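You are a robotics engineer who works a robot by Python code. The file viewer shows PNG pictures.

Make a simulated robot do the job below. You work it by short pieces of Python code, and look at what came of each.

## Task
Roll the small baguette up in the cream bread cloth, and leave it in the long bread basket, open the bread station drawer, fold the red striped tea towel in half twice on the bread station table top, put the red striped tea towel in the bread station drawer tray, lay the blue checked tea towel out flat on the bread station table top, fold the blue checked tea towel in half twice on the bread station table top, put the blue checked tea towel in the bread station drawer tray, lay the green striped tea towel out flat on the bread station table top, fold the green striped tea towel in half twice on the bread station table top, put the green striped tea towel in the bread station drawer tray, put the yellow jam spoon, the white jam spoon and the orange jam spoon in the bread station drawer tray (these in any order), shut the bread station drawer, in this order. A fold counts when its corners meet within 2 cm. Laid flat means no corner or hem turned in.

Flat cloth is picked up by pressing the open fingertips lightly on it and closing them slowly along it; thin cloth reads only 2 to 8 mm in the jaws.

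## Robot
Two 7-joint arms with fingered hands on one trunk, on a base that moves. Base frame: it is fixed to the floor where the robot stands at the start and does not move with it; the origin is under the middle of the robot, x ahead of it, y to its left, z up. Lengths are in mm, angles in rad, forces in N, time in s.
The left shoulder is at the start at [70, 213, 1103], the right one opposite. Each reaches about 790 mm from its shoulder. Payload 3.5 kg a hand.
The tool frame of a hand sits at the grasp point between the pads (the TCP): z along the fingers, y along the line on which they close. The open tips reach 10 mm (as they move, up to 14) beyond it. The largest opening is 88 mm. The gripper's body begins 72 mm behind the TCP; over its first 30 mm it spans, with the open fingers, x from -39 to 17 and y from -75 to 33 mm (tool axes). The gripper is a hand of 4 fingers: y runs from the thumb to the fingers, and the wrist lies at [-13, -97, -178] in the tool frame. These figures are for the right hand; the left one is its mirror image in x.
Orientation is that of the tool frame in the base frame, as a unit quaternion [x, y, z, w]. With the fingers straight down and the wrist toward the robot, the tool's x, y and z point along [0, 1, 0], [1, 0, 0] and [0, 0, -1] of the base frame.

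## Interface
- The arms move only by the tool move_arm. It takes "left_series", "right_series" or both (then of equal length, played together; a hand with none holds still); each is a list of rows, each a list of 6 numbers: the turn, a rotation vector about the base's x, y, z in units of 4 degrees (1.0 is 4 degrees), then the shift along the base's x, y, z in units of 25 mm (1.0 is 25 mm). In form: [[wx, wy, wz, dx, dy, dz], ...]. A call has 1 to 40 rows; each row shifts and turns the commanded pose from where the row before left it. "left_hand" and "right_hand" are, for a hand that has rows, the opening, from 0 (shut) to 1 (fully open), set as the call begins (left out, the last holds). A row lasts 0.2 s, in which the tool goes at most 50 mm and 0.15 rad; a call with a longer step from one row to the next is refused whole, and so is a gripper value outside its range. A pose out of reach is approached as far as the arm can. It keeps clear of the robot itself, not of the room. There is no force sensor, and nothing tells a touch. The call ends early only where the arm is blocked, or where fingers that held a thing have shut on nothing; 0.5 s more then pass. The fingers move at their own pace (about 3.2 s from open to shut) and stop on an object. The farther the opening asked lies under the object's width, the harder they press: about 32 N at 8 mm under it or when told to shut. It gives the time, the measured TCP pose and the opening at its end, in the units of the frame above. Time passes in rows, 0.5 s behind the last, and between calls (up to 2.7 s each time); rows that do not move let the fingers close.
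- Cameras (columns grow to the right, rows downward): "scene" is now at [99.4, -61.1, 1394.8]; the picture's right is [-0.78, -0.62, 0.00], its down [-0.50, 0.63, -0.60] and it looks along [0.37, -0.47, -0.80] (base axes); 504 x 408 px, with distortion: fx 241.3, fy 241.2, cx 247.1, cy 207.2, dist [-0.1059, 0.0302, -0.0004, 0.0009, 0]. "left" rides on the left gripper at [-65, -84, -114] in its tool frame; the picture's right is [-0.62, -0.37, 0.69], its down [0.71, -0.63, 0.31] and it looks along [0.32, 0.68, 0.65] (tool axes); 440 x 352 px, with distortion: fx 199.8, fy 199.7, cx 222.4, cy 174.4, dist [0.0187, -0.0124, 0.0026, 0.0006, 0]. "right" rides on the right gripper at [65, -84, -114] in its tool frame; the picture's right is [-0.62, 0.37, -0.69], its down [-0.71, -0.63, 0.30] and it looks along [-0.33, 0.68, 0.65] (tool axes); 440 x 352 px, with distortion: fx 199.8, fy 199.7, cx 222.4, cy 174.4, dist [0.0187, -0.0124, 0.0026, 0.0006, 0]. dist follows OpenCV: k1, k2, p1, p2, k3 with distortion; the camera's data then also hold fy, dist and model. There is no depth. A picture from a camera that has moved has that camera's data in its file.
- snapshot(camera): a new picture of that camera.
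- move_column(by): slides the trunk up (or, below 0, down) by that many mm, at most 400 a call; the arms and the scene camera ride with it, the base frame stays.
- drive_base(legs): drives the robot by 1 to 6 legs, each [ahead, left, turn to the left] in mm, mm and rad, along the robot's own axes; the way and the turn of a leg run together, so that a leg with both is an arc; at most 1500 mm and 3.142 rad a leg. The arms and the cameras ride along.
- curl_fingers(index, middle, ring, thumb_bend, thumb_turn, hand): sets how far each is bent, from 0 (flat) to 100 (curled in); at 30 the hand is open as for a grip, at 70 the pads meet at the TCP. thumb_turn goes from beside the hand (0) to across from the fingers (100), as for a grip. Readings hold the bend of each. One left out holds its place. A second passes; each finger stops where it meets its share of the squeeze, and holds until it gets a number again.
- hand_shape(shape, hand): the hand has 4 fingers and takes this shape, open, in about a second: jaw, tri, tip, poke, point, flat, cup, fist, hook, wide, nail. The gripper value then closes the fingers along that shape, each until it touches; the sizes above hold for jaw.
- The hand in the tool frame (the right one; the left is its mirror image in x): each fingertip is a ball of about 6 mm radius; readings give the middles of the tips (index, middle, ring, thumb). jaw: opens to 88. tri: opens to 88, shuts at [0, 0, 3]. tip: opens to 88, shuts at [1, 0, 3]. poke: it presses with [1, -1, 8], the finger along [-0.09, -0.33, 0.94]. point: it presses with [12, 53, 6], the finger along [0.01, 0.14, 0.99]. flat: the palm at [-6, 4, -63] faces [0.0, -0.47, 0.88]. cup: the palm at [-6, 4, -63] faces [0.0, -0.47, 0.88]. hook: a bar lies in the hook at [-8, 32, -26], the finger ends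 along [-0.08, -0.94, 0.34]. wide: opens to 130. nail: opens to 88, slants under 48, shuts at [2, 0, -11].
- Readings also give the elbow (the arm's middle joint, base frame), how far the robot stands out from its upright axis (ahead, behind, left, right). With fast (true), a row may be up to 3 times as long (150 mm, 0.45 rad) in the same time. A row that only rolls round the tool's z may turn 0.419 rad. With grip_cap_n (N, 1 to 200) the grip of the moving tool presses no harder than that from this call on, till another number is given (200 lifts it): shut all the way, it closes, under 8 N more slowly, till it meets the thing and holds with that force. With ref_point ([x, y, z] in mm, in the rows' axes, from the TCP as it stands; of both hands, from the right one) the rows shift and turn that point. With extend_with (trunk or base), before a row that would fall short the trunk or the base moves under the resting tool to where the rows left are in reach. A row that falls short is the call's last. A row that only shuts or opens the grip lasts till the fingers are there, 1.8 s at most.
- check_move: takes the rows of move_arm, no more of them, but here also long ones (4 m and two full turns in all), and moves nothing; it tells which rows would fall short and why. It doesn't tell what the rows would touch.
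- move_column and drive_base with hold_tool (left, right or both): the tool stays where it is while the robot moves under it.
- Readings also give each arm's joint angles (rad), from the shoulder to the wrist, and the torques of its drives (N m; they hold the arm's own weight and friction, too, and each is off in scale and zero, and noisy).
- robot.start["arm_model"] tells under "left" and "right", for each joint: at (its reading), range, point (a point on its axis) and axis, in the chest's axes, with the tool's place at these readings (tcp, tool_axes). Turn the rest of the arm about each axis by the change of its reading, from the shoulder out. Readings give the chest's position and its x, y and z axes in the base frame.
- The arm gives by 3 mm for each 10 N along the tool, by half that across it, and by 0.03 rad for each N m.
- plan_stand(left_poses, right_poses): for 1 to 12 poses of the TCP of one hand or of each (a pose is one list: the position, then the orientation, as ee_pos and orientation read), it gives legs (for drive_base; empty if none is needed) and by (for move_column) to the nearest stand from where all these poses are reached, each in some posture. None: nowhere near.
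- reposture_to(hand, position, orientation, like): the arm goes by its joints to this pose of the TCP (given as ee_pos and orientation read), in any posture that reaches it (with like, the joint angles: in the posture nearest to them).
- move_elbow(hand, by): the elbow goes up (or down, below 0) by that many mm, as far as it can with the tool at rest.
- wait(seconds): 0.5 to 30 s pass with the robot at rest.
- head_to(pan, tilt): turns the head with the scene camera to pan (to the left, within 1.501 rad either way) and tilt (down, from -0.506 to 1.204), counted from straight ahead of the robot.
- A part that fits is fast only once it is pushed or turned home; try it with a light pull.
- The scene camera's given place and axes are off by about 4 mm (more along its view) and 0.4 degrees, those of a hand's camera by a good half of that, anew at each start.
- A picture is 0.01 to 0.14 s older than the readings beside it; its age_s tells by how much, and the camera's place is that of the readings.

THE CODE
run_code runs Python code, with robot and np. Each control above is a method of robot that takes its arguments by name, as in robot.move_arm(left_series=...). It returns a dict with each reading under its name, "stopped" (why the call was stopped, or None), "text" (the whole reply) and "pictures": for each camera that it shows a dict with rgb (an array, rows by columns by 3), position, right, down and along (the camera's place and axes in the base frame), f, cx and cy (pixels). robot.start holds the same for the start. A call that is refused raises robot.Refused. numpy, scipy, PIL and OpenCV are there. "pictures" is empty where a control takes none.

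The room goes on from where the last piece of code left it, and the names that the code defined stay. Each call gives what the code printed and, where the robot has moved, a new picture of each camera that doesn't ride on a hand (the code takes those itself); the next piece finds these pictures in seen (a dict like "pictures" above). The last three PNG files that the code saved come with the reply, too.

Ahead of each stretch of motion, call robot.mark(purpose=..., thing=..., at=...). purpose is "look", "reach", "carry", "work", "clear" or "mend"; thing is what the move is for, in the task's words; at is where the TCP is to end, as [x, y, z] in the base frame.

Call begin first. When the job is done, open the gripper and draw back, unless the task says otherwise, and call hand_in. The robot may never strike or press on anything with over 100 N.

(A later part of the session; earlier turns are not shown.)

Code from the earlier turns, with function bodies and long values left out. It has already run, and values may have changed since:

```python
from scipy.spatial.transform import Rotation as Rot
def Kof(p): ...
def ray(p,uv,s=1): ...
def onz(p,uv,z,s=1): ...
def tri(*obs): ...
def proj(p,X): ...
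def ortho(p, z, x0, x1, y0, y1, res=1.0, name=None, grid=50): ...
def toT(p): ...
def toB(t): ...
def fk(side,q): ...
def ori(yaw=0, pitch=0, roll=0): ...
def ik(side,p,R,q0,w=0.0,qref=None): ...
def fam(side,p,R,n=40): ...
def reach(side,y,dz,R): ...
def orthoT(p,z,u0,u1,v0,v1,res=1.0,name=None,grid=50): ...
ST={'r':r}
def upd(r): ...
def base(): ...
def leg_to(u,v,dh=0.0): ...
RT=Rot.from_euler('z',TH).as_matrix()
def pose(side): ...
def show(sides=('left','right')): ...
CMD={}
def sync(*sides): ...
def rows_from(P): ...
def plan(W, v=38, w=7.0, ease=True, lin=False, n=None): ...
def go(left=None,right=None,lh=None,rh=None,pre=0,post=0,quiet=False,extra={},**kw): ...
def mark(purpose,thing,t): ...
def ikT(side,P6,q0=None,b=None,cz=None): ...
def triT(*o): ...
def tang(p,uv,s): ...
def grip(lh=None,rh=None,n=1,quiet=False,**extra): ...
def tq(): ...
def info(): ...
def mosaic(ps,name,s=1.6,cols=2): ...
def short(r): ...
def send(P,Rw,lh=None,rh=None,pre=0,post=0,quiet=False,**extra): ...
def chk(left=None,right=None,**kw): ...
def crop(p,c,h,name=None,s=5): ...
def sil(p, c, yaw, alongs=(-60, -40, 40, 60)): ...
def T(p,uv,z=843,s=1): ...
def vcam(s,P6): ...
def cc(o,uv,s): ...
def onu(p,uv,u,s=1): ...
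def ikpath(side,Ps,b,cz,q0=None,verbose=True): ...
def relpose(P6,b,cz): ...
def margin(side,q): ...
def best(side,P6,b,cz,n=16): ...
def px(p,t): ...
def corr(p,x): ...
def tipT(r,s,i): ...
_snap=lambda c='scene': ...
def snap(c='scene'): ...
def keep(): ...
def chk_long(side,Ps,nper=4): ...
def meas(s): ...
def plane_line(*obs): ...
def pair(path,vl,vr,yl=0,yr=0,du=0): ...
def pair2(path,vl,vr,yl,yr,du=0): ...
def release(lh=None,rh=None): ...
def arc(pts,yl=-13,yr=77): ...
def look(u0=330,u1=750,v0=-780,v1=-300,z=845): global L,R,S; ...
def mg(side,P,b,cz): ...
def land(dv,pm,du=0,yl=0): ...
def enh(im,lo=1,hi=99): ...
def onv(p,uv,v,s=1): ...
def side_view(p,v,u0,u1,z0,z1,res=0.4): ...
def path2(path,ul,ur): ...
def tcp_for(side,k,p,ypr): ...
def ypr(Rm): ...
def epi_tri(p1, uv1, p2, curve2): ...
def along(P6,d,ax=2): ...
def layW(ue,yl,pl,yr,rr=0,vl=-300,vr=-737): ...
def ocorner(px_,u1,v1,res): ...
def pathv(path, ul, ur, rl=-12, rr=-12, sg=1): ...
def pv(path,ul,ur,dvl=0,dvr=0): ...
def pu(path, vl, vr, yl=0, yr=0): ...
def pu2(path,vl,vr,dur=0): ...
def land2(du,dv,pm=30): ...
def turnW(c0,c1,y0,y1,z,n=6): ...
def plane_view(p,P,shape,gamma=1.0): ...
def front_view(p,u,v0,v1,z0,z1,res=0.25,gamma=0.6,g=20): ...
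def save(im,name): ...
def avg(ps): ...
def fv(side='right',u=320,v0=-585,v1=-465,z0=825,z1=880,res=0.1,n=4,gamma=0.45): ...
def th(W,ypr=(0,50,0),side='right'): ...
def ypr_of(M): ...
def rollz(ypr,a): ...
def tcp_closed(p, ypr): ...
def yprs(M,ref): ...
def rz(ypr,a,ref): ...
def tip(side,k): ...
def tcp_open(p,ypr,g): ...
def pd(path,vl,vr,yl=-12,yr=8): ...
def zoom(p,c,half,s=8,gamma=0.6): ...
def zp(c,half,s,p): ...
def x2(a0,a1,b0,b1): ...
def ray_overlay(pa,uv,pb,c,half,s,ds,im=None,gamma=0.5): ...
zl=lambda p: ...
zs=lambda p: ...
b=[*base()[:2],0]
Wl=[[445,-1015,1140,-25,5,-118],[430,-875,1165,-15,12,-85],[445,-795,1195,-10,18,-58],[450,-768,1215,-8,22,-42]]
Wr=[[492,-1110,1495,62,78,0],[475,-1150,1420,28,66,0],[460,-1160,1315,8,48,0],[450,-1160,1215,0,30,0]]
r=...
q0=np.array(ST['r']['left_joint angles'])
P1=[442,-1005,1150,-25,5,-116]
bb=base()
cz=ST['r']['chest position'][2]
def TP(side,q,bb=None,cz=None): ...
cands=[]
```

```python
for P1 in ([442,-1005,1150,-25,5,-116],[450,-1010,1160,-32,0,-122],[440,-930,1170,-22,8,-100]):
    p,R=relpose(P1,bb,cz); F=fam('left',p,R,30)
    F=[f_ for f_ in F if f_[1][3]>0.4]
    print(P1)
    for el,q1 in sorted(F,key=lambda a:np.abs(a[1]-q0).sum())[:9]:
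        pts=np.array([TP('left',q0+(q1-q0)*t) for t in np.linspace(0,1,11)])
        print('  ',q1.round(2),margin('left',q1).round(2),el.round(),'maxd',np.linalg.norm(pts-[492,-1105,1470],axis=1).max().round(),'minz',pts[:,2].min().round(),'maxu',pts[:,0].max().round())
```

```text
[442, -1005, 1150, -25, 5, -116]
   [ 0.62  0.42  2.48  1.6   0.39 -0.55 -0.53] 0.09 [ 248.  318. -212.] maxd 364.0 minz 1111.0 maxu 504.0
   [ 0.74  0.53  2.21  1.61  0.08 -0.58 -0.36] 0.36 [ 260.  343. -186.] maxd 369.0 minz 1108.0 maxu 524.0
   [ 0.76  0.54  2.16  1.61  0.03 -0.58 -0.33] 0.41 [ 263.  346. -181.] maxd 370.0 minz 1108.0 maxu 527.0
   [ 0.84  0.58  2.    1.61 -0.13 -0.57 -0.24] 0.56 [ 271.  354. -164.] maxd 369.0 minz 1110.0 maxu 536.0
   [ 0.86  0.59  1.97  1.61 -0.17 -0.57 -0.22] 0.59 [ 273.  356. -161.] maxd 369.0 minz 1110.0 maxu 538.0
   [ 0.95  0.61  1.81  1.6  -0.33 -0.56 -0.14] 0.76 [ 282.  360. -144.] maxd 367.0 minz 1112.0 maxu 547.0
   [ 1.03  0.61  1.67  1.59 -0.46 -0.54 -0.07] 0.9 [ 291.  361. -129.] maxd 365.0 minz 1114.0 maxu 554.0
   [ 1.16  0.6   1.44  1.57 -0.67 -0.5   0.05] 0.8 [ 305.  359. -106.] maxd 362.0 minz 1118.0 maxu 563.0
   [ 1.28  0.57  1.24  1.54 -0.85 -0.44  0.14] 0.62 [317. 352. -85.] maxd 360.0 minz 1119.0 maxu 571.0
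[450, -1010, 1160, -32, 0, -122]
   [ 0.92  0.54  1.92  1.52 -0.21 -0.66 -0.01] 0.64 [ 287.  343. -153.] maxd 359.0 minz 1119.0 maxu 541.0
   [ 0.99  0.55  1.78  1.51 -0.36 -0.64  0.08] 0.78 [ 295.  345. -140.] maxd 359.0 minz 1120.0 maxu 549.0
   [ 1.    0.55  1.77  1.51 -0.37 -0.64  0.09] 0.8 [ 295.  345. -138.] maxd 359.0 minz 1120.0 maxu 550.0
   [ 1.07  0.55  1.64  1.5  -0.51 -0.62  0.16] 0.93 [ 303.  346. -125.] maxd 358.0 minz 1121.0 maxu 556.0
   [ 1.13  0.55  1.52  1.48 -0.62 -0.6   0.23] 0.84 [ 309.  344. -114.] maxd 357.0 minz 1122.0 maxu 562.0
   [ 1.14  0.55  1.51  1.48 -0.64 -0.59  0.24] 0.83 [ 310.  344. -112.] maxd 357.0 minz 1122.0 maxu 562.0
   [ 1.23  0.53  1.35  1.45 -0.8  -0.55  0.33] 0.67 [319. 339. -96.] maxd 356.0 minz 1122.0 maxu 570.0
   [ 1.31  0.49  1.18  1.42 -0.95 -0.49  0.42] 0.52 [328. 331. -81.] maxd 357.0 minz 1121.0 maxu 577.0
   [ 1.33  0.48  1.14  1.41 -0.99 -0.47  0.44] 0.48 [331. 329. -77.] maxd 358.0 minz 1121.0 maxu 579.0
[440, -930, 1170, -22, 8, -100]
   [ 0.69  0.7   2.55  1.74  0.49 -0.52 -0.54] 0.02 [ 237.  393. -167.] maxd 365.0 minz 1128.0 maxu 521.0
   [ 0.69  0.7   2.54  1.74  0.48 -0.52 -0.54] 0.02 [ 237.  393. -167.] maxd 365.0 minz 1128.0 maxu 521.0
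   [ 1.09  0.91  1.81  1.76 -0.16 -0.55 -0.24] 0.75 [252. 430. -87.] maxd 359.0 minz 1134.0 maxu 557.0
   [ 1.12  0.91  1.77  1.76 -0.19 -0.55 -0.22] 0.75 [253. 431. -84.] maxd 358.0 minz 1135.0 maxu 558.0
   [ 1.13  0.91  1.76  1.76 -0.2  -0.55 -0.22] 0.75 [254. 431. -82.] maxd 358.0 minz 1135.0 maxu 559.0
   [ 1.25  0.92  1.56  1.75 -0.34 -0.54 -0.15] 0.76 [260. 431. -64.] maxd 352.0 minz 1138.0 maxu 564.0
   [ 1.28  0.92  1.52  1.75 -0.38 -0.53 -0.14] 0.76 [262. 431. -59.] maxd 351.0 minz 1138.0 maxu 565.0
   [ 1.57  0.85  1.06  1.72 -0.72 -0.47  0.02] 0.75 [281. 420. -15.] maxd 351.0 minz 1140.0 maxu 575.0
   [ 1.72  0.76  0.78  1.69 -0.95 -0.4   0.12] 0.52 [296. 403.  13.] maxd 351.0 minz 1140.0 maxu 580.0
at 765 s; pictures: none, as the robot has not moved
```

```python
def quatB(P6): return [float(x) for x in Rot.from_matrix(RT@ori(*P6[3:])).as_quat()]
print(quatB(list(meas('left'))),ST['r']['left_orientation'])
mark('work','blue checked tea towel',[450,-768,1215])
go(right=[[492,-1105,1470,62,76,0]],v=100,w=28)
P1=[442,-1005,1150,-25,5,-116]
r=upd(robot.reposture_to(hand='left',position=[float(x) for x in toB(np.array(P1[:3],float))],orientation=quatB(P1),like=[0.72,0.51,2.26,1.61,0.14,-0.58,-0.39]))
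sync('left'); show(); print(r['left_fingertips'],r['right_fingertips'])
Wl=[[430,-875,1170,-15,12,-85],[445,-795,1195,-10,18,-58],[450,-768,1215,-8,20,-42]]
Wr=[[475,-1150,1410,28,64,0],[460,-1160,1315,8,44,0],[450,-1160,1215,0,22,0]]
ok=chk(left=Wl,right=Wr,v=130,w=30)
```

```text
[-0.39593883217527875, -0.1509766759052199, 0.8458693232835491, -0.32394995359795503] [-0.396, -0.151, 0.846, -0.324]
t 766.7 stopped None base [ -55.28 -966.95   -0.  ] chest z 1221.7
  right [  492.3 -1105.1  1470.1] ypr [63.1 76.  -1. ] gap 0.0 bend [70.0, 100.0, 100.0, 70.0, 100.0] elbow [  194. -1413.  1263.] q [ 1.73  1.    2.03  1.61  0.09 -0.4  -1.27]
   err right [ 0.3 -0.1  0.1  1.1  0.  -1. ]
Traceback (most recent call last):
  File "code273", line 6, in <module>
    r=upd(robot.reposture_to(hand='left',position=[float(x) for x in toB(np.array(P1[:3],float))],orientation=quatB(P1),like=[0.72,0.51,2.26,1.61,0.14,-0.58,-0.39]))
          ~~~~~~~~~~~~~~~~~~^^^^^^^^^^^^^^^^^^^^^^^^^^^^^^^^^^^^^^^^^^^^^^^^^^^^^^^^^^^^^^^^^^^^^^^^^^^^^^^^^^^^^^^^^^^^^^^^^^^^^^^^^^^^^^^^^^^^^^^^^^^^^^^^^^^^^^^^
Refused: it found no way there; nothing moved
at 767 s; pictures: scene
```

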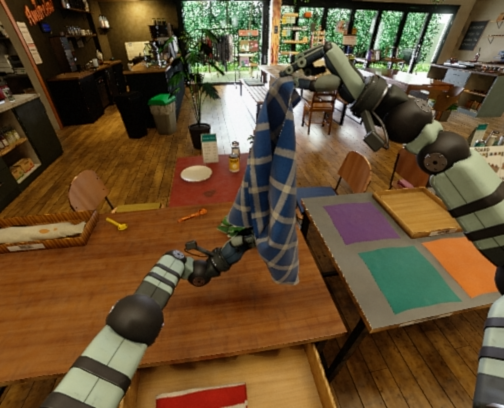

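```python
sync('left'); m=meas('left'); print(m.round(1))
F=fk('left',q0); d=F[2][5]-F[2][1]; d/=np.linalg.norm(d); print(d.round(2))
import itertools
def tryp(W,**kw):
    P,Rw=plan({'left':W},**kw); t=robot.check_move(left_series=Rw['left'][:40])['text']
    return 'every row is in reach' in t, t.split('\n')[0][:170]
for out in (2,3,5):
  for dr in (0,10):
    A1=[*(m[:3]+d*out),m[3],m[4],m[5]+dr*0]
    A2=[*(m[:3]+[0,10,-25]),m[3]+2,m[4],m[5]+dr]
    print(out,dr,tryp([A1,A1,A2,P1],v=60,w=20,lin=True))
print(tryp([[495,-1060,1100,-35,0,-130],[495.9,-1046.5,1071.2,-34.6,0,-130],[480,-1020,1080,-30,0,-115],P1],v=60,w=20))
for dy,dp,dr in itertools.product((-8,0,8),(-8,0,8),(-8,0,8)):
    A1=[*m[:3],m[3]+dy,m[4]+dp,m[5]+dr]
    ok,t=tryp([A1,P1],v=60,w=20,lin=True)
    if ok: print(dy,dp,dr,ok)
```

```text
[  488.8 -1076.1  1137.5   -38.2     0.1  -129.9]
[ 0.87 -0.3  -0.38]
2 0 (False, 'left hand would fall short: row 2, 3, 4, 5 (row 2: joint 3, 4 at its end (1 is at the shoulder); short by 15.0 mm and 0.052 rad; another posture of the arm reaches the la')
2 10 (False, 'left hand would fall short: row 2, 3, 4 (row 2: joint 3, 4 at its end (1 is at the shoulder); short by 25.0 mm and 0.122 rad; another posture of the arm reaches the last ')
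3 0 (False, 'left hand would fall short: row 2, 3, 4, 5 (row 2: joint 3, 4 at its end (1 is at the shoulder); short by 11.0 mm and 0.035 rad; another posture of the arm reaches the la')
3 10 (False, 'left hand would fall short: row 2, 3, 4 (row 2: joint 3, 4 at its end (1 is at the shoulder); short by 25.0 mm and 0.122 rad; another posture of the arm reaches the last ')
5 0 (False, 'left hand would fall short: row 2, 3, 4, 5 (row 2: joint 3, 4 at its end (1 is at the shoulder); short by 11.0 mm and 0.035 rad; another posture of the arm reaches the la')
5 10 (False, 'left hand would fall short: row 2, 3, 4 (row 2: joint 3, 4 at its end (1 is at the shoulder); short by 25.0 mm and 0.122 rad; another posture of the arm reaches the last ')
(False, 'left hand would fall short: row 7, 8, 9, 10, 11, 12 (row 7: joint 3, 4, 5 at its end (1 is at the shoulder); short by 11.0 mm and 0.087 rad; another posture of the arm re')
at 772 s; pictures: scene
```

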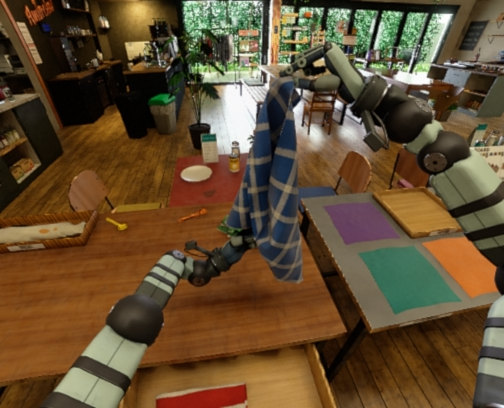

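```python
def fkP(side,q,ref):
    p,R,_,_=fk(side,q); Rb=Rot.from_euler('z',bb[2]).as_matrix()
    return np.r_[TP(side,q,bb,cz),yprs(Rb@R,ref)]
off=m-fkP('left',q0,m[3:]); print(off.round(1))
def jpath(qs,n):
    out=[];ref=m[3:]
    for a,b_ in zip(qs[:-1],qs[1:]):
        for t in np.linspace(0,1,n+1)[1:]:
            P=fkP('left',a+(b_-a)*t,ref)+off; ref=P[3:]; out.append(P)
    return out
def tryrows(Ps):
    Rw=rows_from(np.array([m]+list(Ps))); t=robot.check_move(left_series=Rw[:40])['text']
    return 'every row is in reach' in t, t.split('\n')[0][:200]
for q1 in ([0.74,0.53,2.21,1.61,0.08,-0.58,-0.36],[1.03,0.61,1.67,1.59,-0.46,-0.54,-0.07]):
    Ps=jpath([q0,np.array(q1)],10); print(tryrows(Ps)); print(np.array(Ps).round(0)[[1,4,7,9]])
p,R=relpose(m,bb,cz)
for el,q in fam('left',p,R,40)[::3]: print(q.round(2),el.round())
```

```text
[ 6.2  2.  -4.3  0.1 -0.5 -0.2]
(False, 'left hand would fall short: row 7, 8, 9, 10 (row 7: joint 3, 4 at its end (1 is at the shoulder); short by 14.0 mm and 0.035 rad; another posture of the arm reaches the last pose; with extend_with the')
[[  515. -1059.  1117.   -35.     1.  -120.]
 [  531. -1033.  1105.   -29.     3.  -110.]
 [  498. -1014.  1121.   -25.     5.  -110.]
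 [  449. -1001.  1147.   -25.     5.  -116.]]
(False, 'left hand would fall short: row 7, 8, 9, 10 (row 7: joint 3, 4 at its end (1 is at the shoulder); short by 15.0 mm and 0.017 rad; another posture of the arm reaches the last pose; with extend_with the')
[[  532. -1061.  1116.   -33.     1.  -113.]
 [  559. -1041.  1111.   -26.     5.   -99.]
 [  510. -1029.  1126.   -24.     7.  -103.]
 [  447. -1004.  1145.   -25.     5.  -116.]]
[ 0.86  0.02  2.54  0.87  0.75 -0.86 -0.68] [ 307.  203. -175.]
[ 0.97  0.15  1.83  0.97 -0.42 -0.91  0.22] [ 317.  232. -160.]
[ 1.03 -0.35 -1.31  0.06  1.28  1.3  -2.07] [ 310.  139. -153.]
[ 1.07 -0.1   1.34  0.39 -1.27 -0.78  1.02] [ 320.  159. -146.]
[ 1.07  0.06  1.47  0.74 -0.99 -0.81  0.69] [ 327.  204. -143.]
at 772 s; pictures: scene
```

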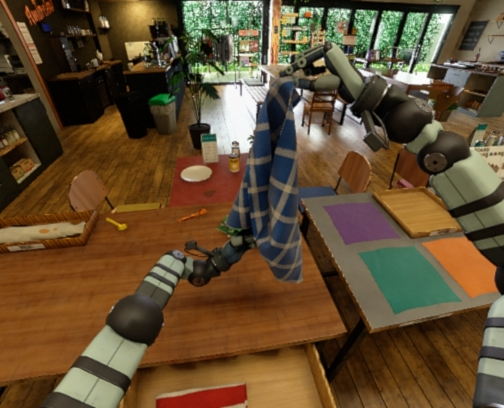

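```python
try:
    r=upd(robot.move_elbow(hand='left',by=-90)); print(r['text'].split('\n')[0][:300])
except robot.Refused as e: print('refused',e)
show(('left',))
```

```text
time_s: 772.8
t 772.8 stopped None base [ -55.38 -966.97   -0.  ] chest z 1221.7
  left [  488.5 -1076.4  1137.7] ypr [ -38.2    0.1 -129.9] gap 0.0 bend [67.0, 100.0, 100.0, 32.0, 100.0] elbow [ 296. -825. 1147.] q [ 1.22 -0.19  2.56  0.03  1.35 -1.12 -1.35]
at 773 s; pictures: scene
```

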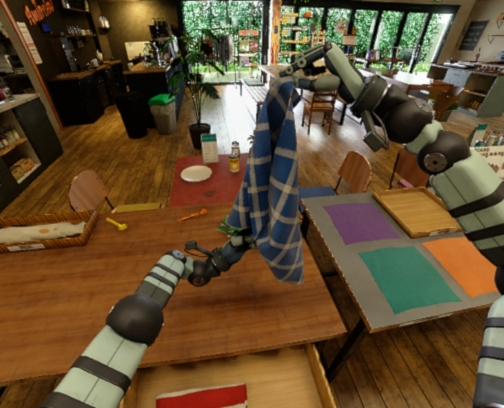

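```python
def jac(side,q):
    p,R,pts,axs=fk(side,q); return np.vstack([np.cross(axs,p-pts).T,200*axs.T])
def manifold(side,q,steps=80,h=0.03):
    p,R,_,_=fk(side,q); out=[q.copy()]; prev=None
    for i in range(steps):
        n=np.linalg.svd(jac(side,q))[2][-1]
        if prev is None: n=n*np.sign(n[3])
        else: n=n*np.sign(n@prev)
        prev=n; q=q+h*n
        for k in range(2):
            pp,RR,_,_=fk(side,q); e=np.r_[p-pp,200*Rot.from_matrix(R@RR.T).as_rotvec()]; q=q+np.linalg.pinv(jac(side,q))@e
        out.append(q.copy())
    return np.array(out)
M=manifold('left',q0)
for q in M[::8]: print(q.round(2),fk('left',q)[2][3].round())
def track(side,q,Ps):
    for P in Ps:
        p,R=relpose(np.array(P)-off,bb,cz)
        for k in range(6):
            pp,RR,_,_=fk(side,q); e=np.r_[p-pp,200*Rot.from_matrix(R@RR.T).as_rotvec()]; q=q+np.linalg.pinv(jac(side,q))@e
    return q
Ps=jpath([q0,np.array([0.74,0.53,2.21,1.61,0.08,-0.58,-0.36])],10)
for k in (2,3,4):
    q=track('left',q0,Ps[:k]); print(k,np.round(Ps[k-1]),q.round(2))
    M=manifold('left',q)
    for qq in M[::16]: print('    ',qq.round(2),fk('left',qq)[2][3].round())
```

```text
[ 1.22 -0.19  2.56  0.03  1.35 -1.12 -1.35] [346. 144. -75.]
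[ 1.17 -0.16  2.7   0.11  1.37 -0.96 -1.37] [344. 155. -88.]
[ 1.11 -0.15  2.85  0.2   1.38 -0.8  -1.36] [ 340.  162. -104.]
[ 1.03 -0.15  2.95  0.34  1.37 -0.67 -1.32] [ 332.  166. -125.]
[ 0.95 -0.13  2.94  0.51  1.3  -0.65 -1.2 ] [ 322.  170. -146.]
[ 0.9  -0.11  2.86  0.65  1.19 -0.69 -1.08] [ 314.  176. -160.]
[ 0.87 -0.07  2.77  0.76  1.06 -0.74 -0.95] [ 309.  184. -169.]
[ 0.84 -0.03  2.67  0.84  0.92 -0.79 -0.83] [ 305.  193. -176.]
[ 0.83  0.01  2.57  0.91  0.77 -0.83 -0.7 ] [ 303.  202. -180.]
[ 0.83  0.05  2.46  0.97  0.61 -0.86 -0.57] [ 302.  212. -182.]
[ 0.84  0.09  2.36  1.01  0.45 -0.88 -0.44] [ 302.  220. -182.]
2 [  515. -1059.  1117.   -35.     1.  -120.] [ 1.18 -0.08  2.42  0.22  1.12 -1.1  -1.19]
     [ 1.18 -0.08  2.42  0.22  1.12 -1.1  -1.19] [347. 173. -90.]
     [ 1.04  0.    2.5   0.54  0.98 -0.94 -1.02] [ 335.  199. -128.]
     [ 0.98  0.08  2.38  0.75  0.7  -0.95 -0.75] [ 325.  218. -148.]
     [ 0.97  0.14  2.2   0.86  0.37 -0.97 -0.48] [ 321.  233. -153.]
     [ 0.99  0.18  2.01  0.9   0.03 -0.98 -0.21] [ 322.  241. -150.]
     [ 1.04  0.18  1.82  0.88 -0.31 -0.97  0.06] [ 326.  239. -144.]
3 [  525. -1050.  1110.   -33.     2.  -116.] [ 1.19 -0.05  2.37  0.24  1.07 -1.09 -1.19]
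     [ 1.19 -0.05  2.37  0.24  1.07 -1.09 -1.19] [349. 181. -89.]
     [ 1.06  0.04  2.44  0.56  0.92 -0.95 -1.  ] [ 337.  209. -125.]
     [ 1.    0.12  2.31  0.75  0.63 -0.95 -0.73] [ 328.  228. -142.]
     [ 1.    0.17  2.13  0.85  0.3  -0.97 -0.46] [ 325.  242. -145.]
     [ 1.03  0.2   1.94  0.88 -0.05 -0.98 -0.19] [ 326.  248. -142.]
     [ 1.07  0.19  1.74  0.83 -0.39 -0.97  0.08] [ 330.  243. -136.]
4 [  530. -1041.  1106.   -31.     2.  -112.] [ 1.21 -0.03  2.39  0.22  1.11 -1.06 -1.26]
     [ 1.21 -0.03  2.39  0.22  1.11 -1.06 -1.26] [351. 186. -84.]
     [ 1.07  0.06  2.47  0.54  0.98 -0.9  -1.09] [ 338.  214. -122.]
     [ 1.01  0.14  2.34  0.75  0.69 -0.92 -0.82] [ 329.  234. -139.]
     [ 1.01  0.2   2.16  0.86  0.37 -0.94 -0.55] [ 325.  249. -143.]
     [ 1.04  0.23  1.96  0.9   0.03 -0.95 -0.28] [ 326.  257. -139.]
     [ 1.08  0.23  1.76  0.87 -0.31 -0.95 -0.01] [ 330.  256. -133.]
at 773 s; pictures: none, as the robot has not moved
```

```python
mark('mend','blue checked tea towel',Ps[1])
go(left=[list(Ps[0]),list(Ps[1])],v=60,w=20,lin=True,n=2)
r=upd(robot.move_elbow(hand='left',by=-60)); show(('left',))
Wl=[[470,-1010,1140,-27,4,-112],[430,-875,1170,-15,12,-85],[445,-795,1195,-10,18,-58],[450,-768,1215,-8,20,-42]]
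Wr=[[487,-1120,1455,50,72,0],[475,-1150,1410,28,64,0],[460,-1160,1315,8,44,0],[450,-1160,1215,0,22,0]]
ok=chk(left=Wl,right=Wr,v=130,w=30)
```

```text
t 774.3 stopped None base [ -55.28 -966.95   -0.  ] chest z 1221.7
  left [  514.1 -1059.4  1117.6] ypr [ -34.5    1.3 -119.8] gap 0.0 bend [67.0, 100.0, 100.0, 32.0, 100.0] elbow [ 298. -798. 1135.] q [ 1.2  -0.09  2.43  0.19  1.15 -1.1  -1.22]
   err left [-1.1 -0.7  1.   0.3  0.  -0.1]
t 775.9 stopped None base [ -55.28 -966.95   -0.  ] chest z 1222.9
  left [  513.8 -1059.1  1117.9] ypr [ -34.5    1.3 -119.8] gap 0.0 bend [67.0, 100.0, 100.0, 32.0, 100.0] elbow [ 275. -752. 1074.] q [ 0.97  0.07  2.43  0.74  0.77 -0.92 -0.81]
14 rows: every row is in reach
at 776 s; pictures: scene
```

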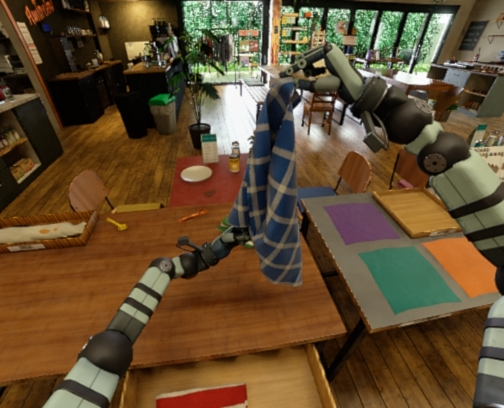

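```python
mark('work','blue checked tea towel',Wl[-1])
go(left=Wl,right=Wr,v=130,w=30,post=3)
print(ST['r']['left_fingertips'],ST['r']['right_fingertips'])
upd(robot.head_to(pan=0,tilt=0.85))
S1=snap('scene'); L1=snap('left'); R1=snap('right')
save(zoom(S1,(252,204),170,3),'a.png')
save(zoom(L1,(264,176),176,3),'b.png')
save(zoom(R1,(176,176),176,3),'c.png')
```

```text
t 780.8 stopped None base [ -55.28 -966.95   -0.  ] chest z 1222.5
  left [ 448.7 -769.3 1215.9] ypr [ -8.1  20.  -42.1] gap 0.0 bend [68.0, 100.0, 100.0, 32.0, 100.0] elbow [ 108. -470. 1227.] q [ 1.44  1.35  2.17  2.06  0.77 -0.14 -0.69]
  right [  450.8 -1160.3  1215.7] ypr [ 0.1 21.9 -0.2] gap 0.0 bend [70.0, 100.0, 100.0, 70.0, 100.0] elbow [  167. -1387.  1372.] q [ 2.38  0.87  1.39  2.22  1.37  0.33 -0.24]
   err left [-1.3 -1.3  0.9 -0.1 -0.  -0.1]
   err right [ 0.8 -0.3  0.7  0.1 -0.1 -0.2]
[[-0.9, 4.2, 3.5], [7.2, -1.9, -48.7], [20.7, -2.9, -55.5], [1.4, -4.0, 3.6]] [[2.3, 2.8, 2.9], [-7.6, -1.7, -49.4], [-21.1, -3.5, -54.3], [-1.4, -6.9, 2.8]]
at 783 s; pictures: scene, a.png, b.png, c.png
```

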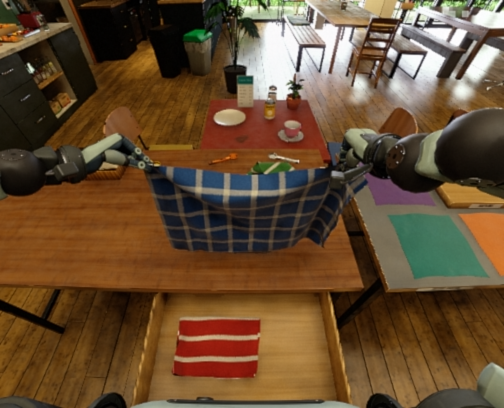

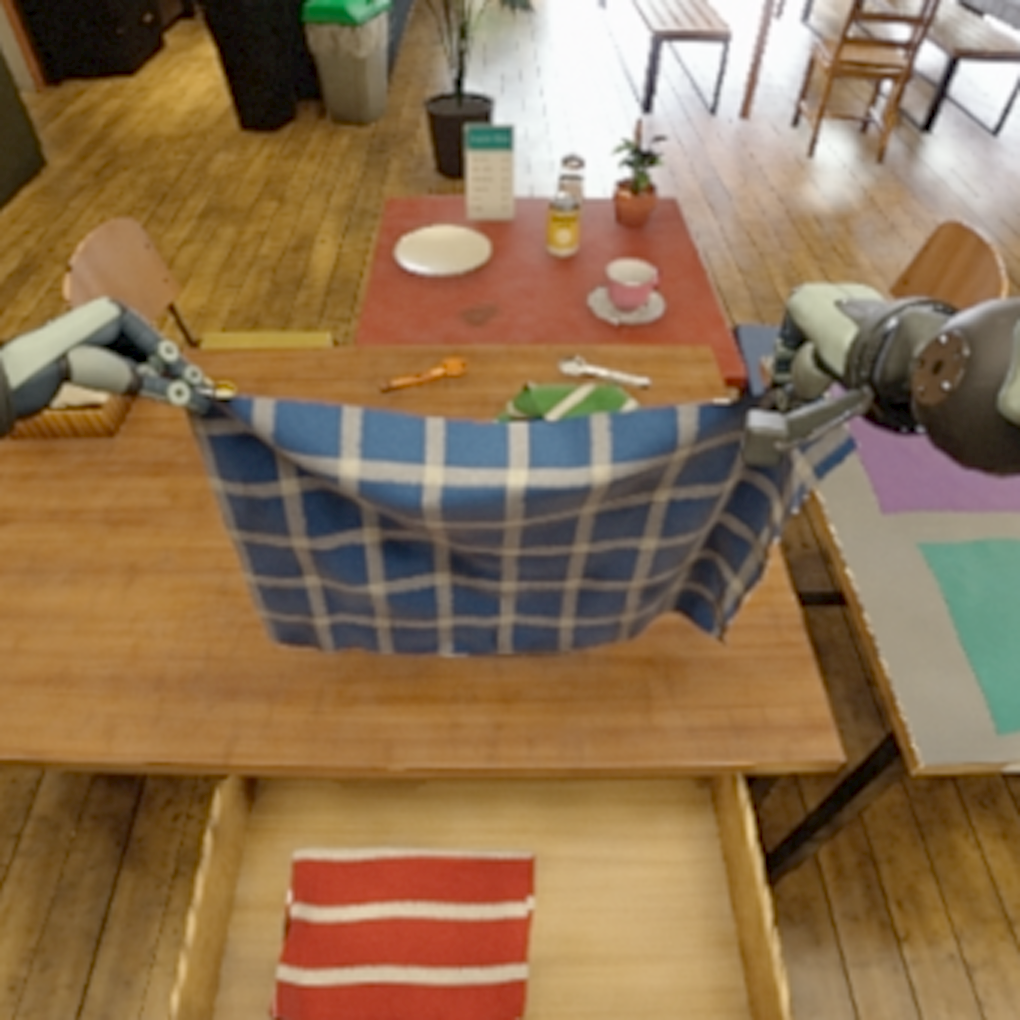

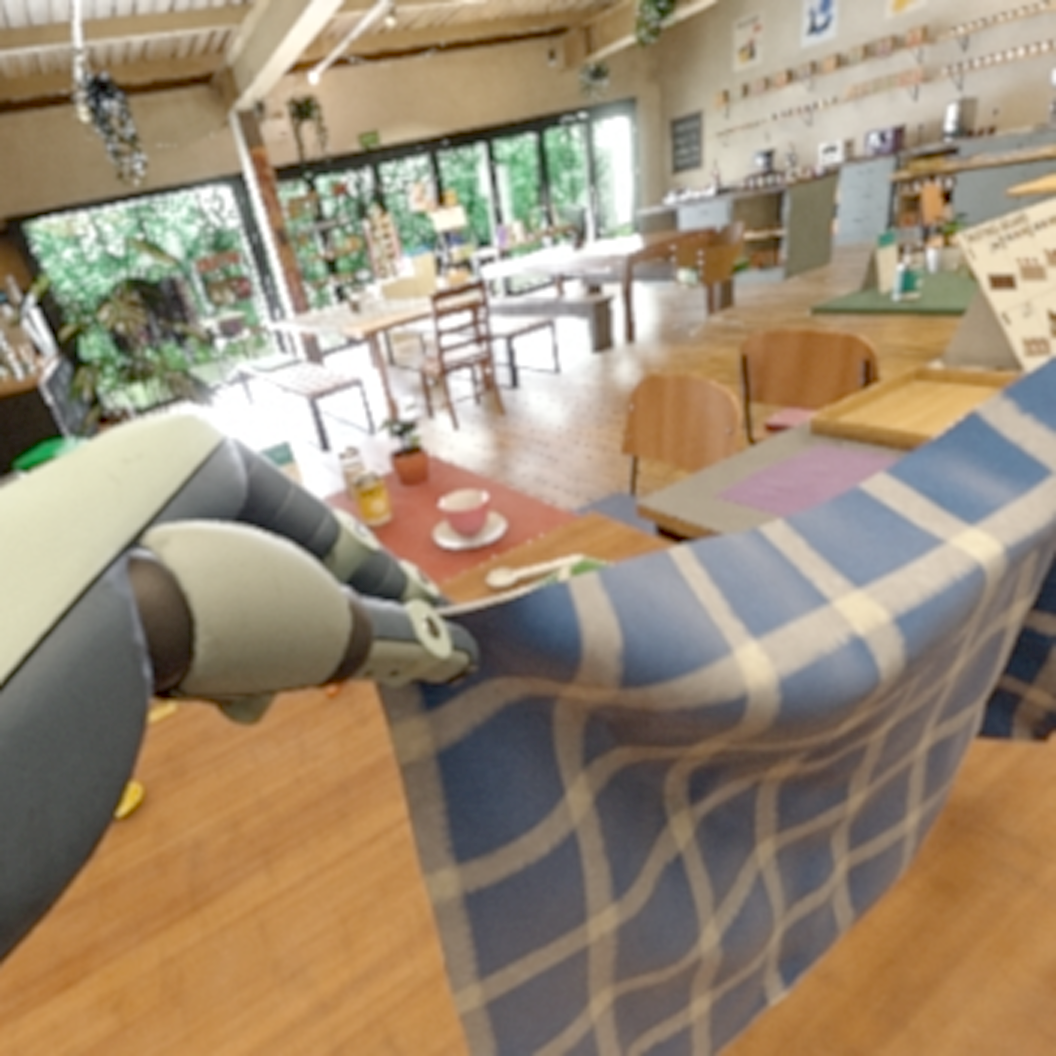

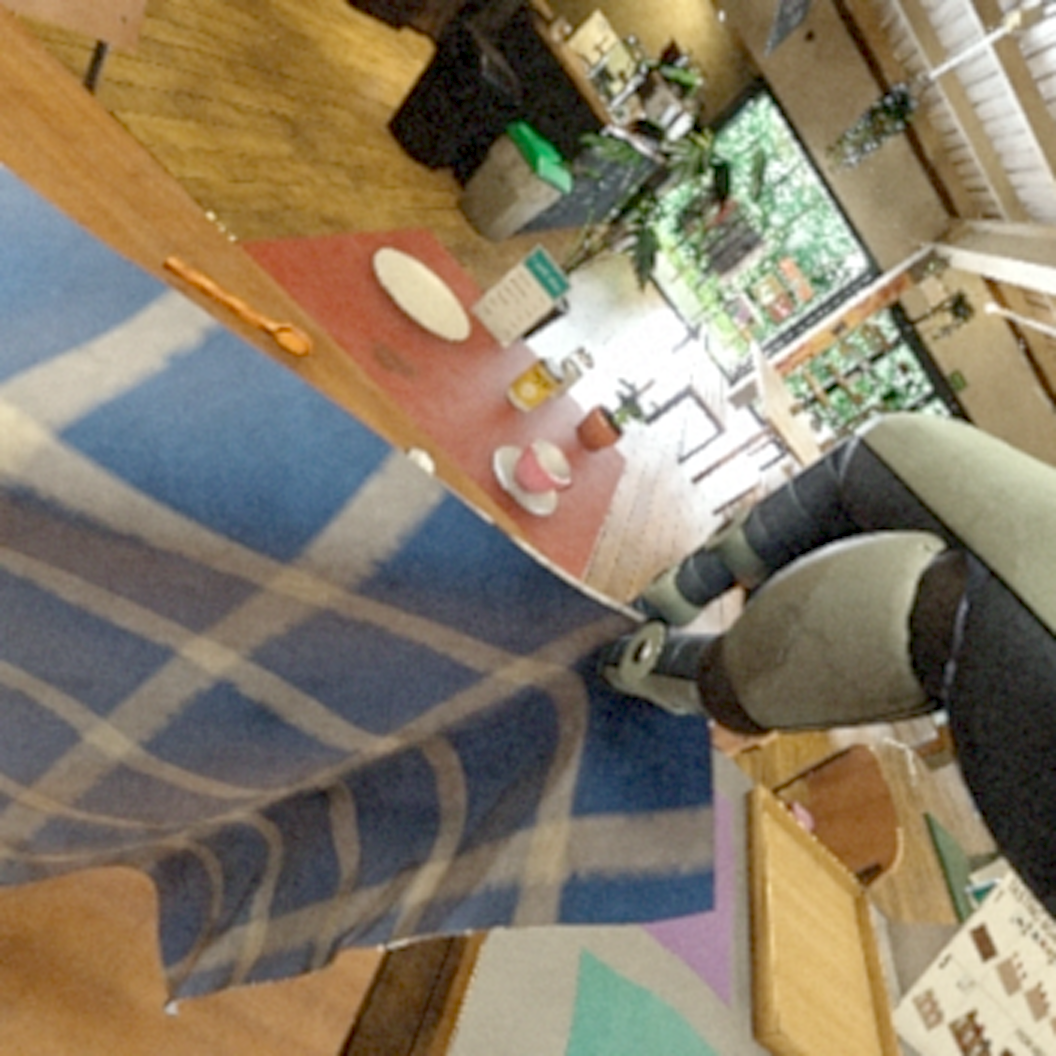

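```python
mark('carry','blue checked tea towel',[485,-738,1215])
r=upd(robot.drive_base(legs=[leg_to(-20,-545)])); sync(); show()
print(r['left_fingertips'][0],r['left_fingertips'][3],r['right_fingertips'][0],r['right_fingertips'][3])
vl,vr=CMD['left'][1],CMD['right'][1]
def layY(pth,vl,vr,rl=-42): return dict(left=[[u+8,vl,z,-4,p,rl] for u,z,p in pth],right=[[u,vr,z,0,p,0] for u,z,p in pth])
pth=[(620,1215,35),(712,1200,42),(700,1168,42),(655,1120,42),(555,1030,40),(450,952,36),(400,928,32)]
W=layY(pth,vl,vr)
ok=chk(**W,v=140,w=25)
b=[*base()[:2],0]
for l,r_ in zip(W['left'],W['right']): print(mg('left',l,b,1223),mg('right',r_,b,1223))
```

```text
t 786.6 stopped None base [ -18.39 -547.13    0.  ] chest z 1222.5
  left [ 484.7 -350.1 1215.6] ypr [ -8.   20.1 -42.2] gap 0.0 bend [68.0, 100.0, 100.0, 32.0, 100.0] elbow [ 144.  -53. 1227.] q [ 1.44  1.35  2.16  2.05  0.77 -0.15 -0.69]
  right [ 486.1 -741.5 1215.9] ypr [ 0.2 21.9 -0.4] gap 0.0 bend [70.0, 100.0, 100.0, 70.0, 100.0] elbow [ 203. -969. 1372.] q [ 2.38  0.87  1.39  2.22  1.37  0.33 -0.24]
[-0.9, 4.2, 3.5] [1.4, -4.0, 3.6] [2.3, 2.8, 2.9] [-1.4, -6.9, 2.8]
18 rows: every row is in reach
0.92 0.42
1.04 1.02
1.1 0.95
1.01 0.72
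0.77 0.39
0.56 0.19
0.47 0.1
at 787 s; pictures: scene
```

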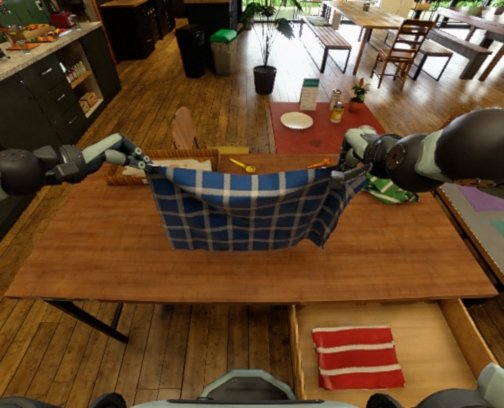

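```python
for bu in (-100,-140,-180):
  for cz_ in (1223,1150):
    b=[bu,-547,0]
    print(bu,cz_,'end',mg('right',[395,-741,925,0,28,0],b,cz_),mg('right',[365,-741,856,0,18,0],b,cz_),
      'grasp R',[mg('right',tcp_open([330,-800,823],(y,48,0),0.5),b,cz_) for y in (0,10)],'L',[mg('left',tcp_open([330,-345,823],(y,48,0),0.5),b,cz_) for y in (0,-10)],
      'fold',mg('right',[480,-800,990,5,48,0],b,cz_),mg('right',[560,-800,930,5,45,0],b,cz_),mg('right',[645,-800,862,5,40,0],b,cz_))
```

```text
-100 1223 end 0.33 0.39 grasp R [0.38, 0.16] L [0.12, 0.48] fold 0.56 0.86 0.64
-100 1150 end 0.16 0.21 grasp R [0.35, 0.26] L [0.18, 0.09] fold 0.42 0.85 1.01
-140 1223 end 0.45 0.51 grasp R [0.22, 0.43] L [0.14, 0.54] fold 0.71 0.83 -1
-140 1150 end 0.3 0.35 grasp R [0.25, 0.43] L [0.09, 0.19] fold 0.58 1.04 0.66
-180 1223 end 0.59 0.65 grasp R [0.42, 0.54] L [0.24, 0.56] fold 0.76 0.96 -1
-180 1150 end 0.46 0.5 grasp R [0.3, 0.48] L [0.3, 0.11] fold 0.75 1.07 -1
at 787 s; pictures: none, as the robot has not moved
```

```python
pth=[(620,1215,35),(712,1200,42),(700,1168,42),(655,1120,42),(570,1040,38),(510,985,33)]
W=layY(pth,vl,vr)
mark('work','blue checked tea towel',[420,vr,985])
if chk(**W,v=140,w=25):
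    go(**W,v=140,w=25)
    r=upd(robot.drive_base(legs=[leg_to(-110,-547)])); sync(); show()
    upd(robot.head_to(pan=0,tilt=1.05))
    S1=snap('scene'); L1=snap('left'); R1=snap('right')
    save(zoom(S1,(252,190),130,4),'a.png')
    save(zoom(L1,(264,176),176,3),'b.png')
    save(zoom(R1,(176,176),176,3),'c.png')
```

```text
15 rows: every row is in reach
t 791.9 stopped None base [ -18.29 -547.12    0.  ] chest z 1222.5
  left [ 517.7 -350.7  985.4] ypr [ -3.8  32.9 -42. ] gap 0.0 bend [68.0, 100.0, 100.0, 32.0, 100.0] elbow [ 142.  -66. 1139.] q [ 0.73  1.24  1.9   1.89 -0.18 -0.04 -1.36]
  right [ 510.7 -742.6  985.2] ypr [-0.2 33.1  0.3] gap 0.0 bend [70.0, 100.0, 100.0, 70.0, 100.0] elbow [ 262. -966. 1263.] q [ 1.88  0.81  0.5   2.22 -0.6   1.18 -1.47]
   err left [-0.3 -0.6  0.4  0.2 -0.1  0. ]
   err right [ 0.7 -1.1  0.2 -0.2  0.1  0.3]
t 793.9 stopped None base [-110.   -545.17   -0.  ] chest z 1222.4
  left [ 427.1 -350.8  984.5] ypr [ -3.8  32.9 -42. ] gap 0.0 bend [68.0, 100.0, 100.0, 32.0, 100.0] elbow [  52.  -65. 1139.] q [ 0.73  1.24  1.9   1.89 -0.18 -0.04 -1.36]
  right [ 419.4 -743.   985.3] ypr [-0.3 33.1  0.3] gap 0.0 bend [70.0, 100.0, 100.0, 70.0, 100.0] elbow [ 171. -967. 1263.] q [ 1.88  0.81  0.5   2.22 -0.6   1.18 -1.46]
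at 795 s; pictures: scene, a.png, b.png, c.png
```

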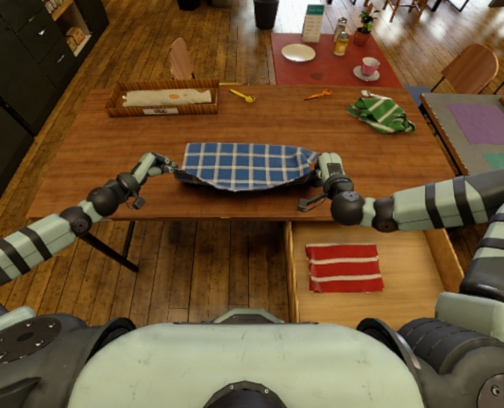

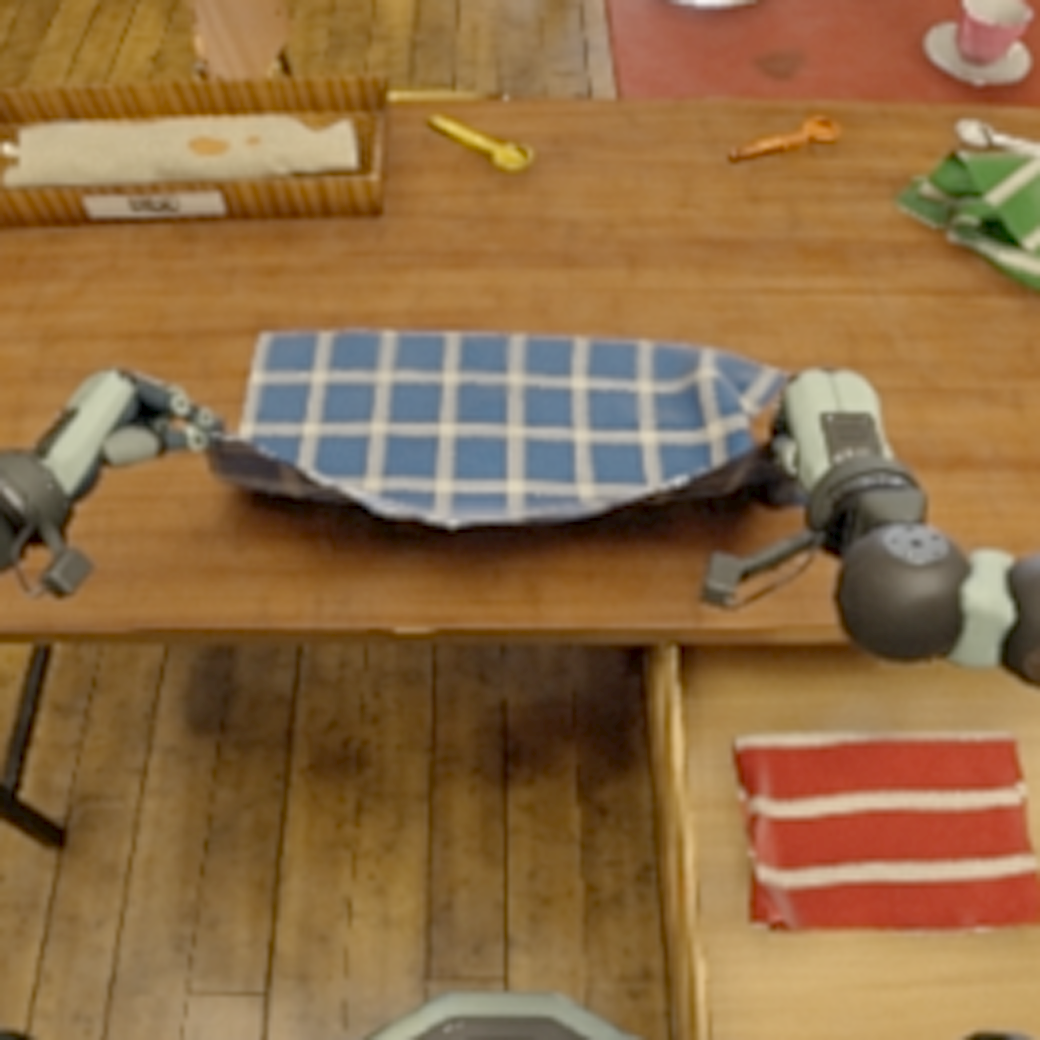

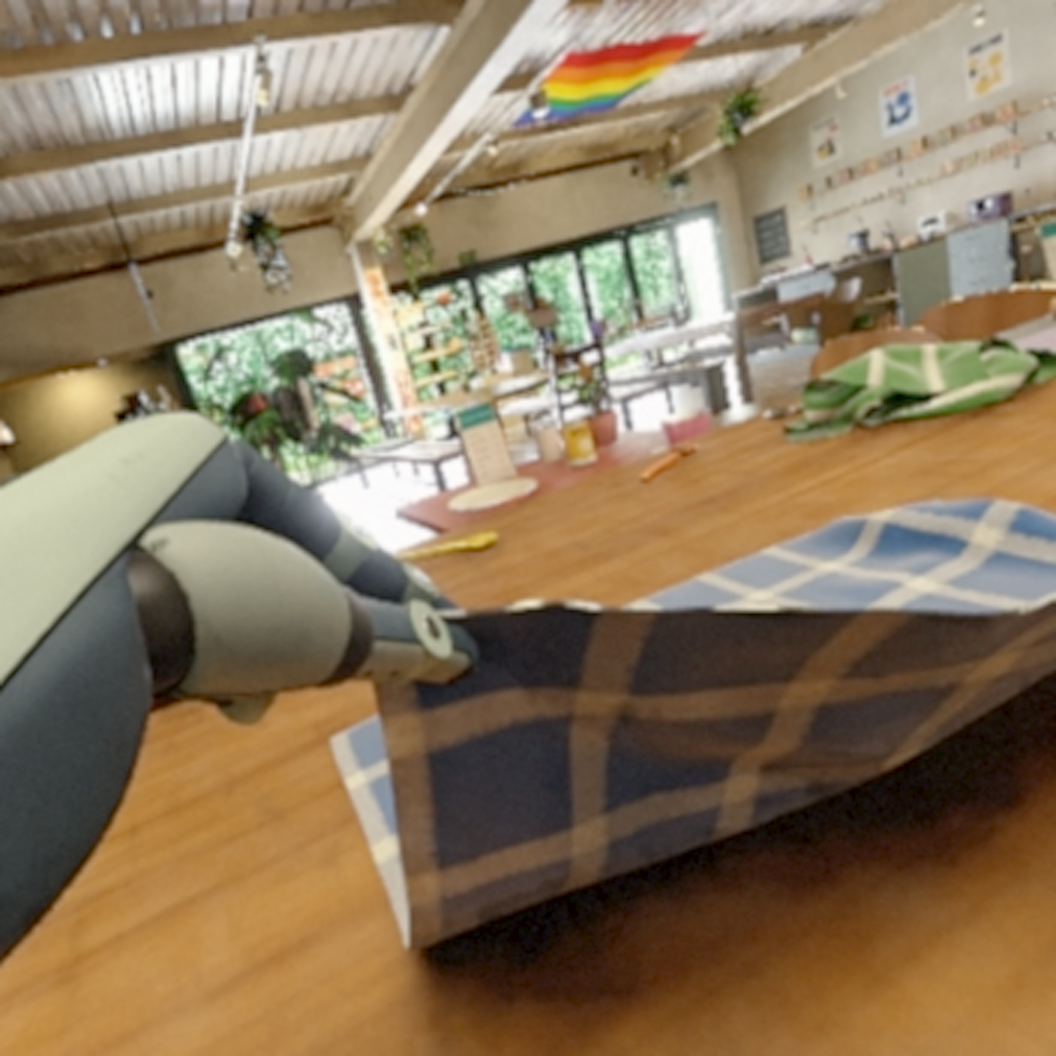

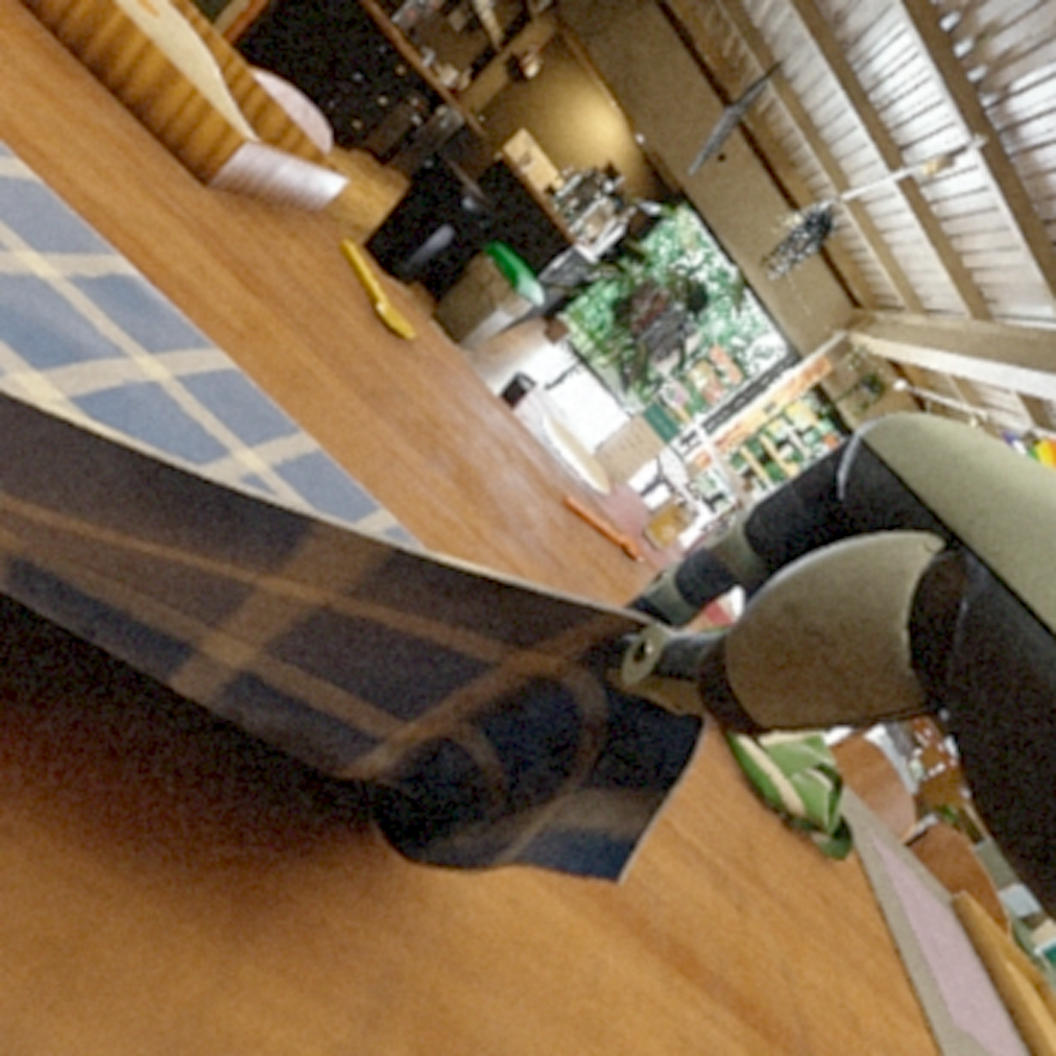

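```python
S1=avg([snap('scene') for _ in range(3)])
orthoT(S1,844,330,730,-880,-280,0.55,'a.png',50)
R1=avg([snap('right') for _ in range(3)])
save(zoom(R1,(185,250),70,8,0.4),'b.png')
im=ray_overlay(R1,(620/3,880/3),S1,(320,180),45,12,range(130,230,20)); save(im,'c.png')
```

```text
130 [ 368. -756.  969.] | 150 [ 380. -768.  959.] | 170 [ 393. -780.  949.] | 190 [ 405. -792.  938.] | 210 [ 417. -804.  928.] |
at 795 s; pictures: a.png, b.png, c.png
```

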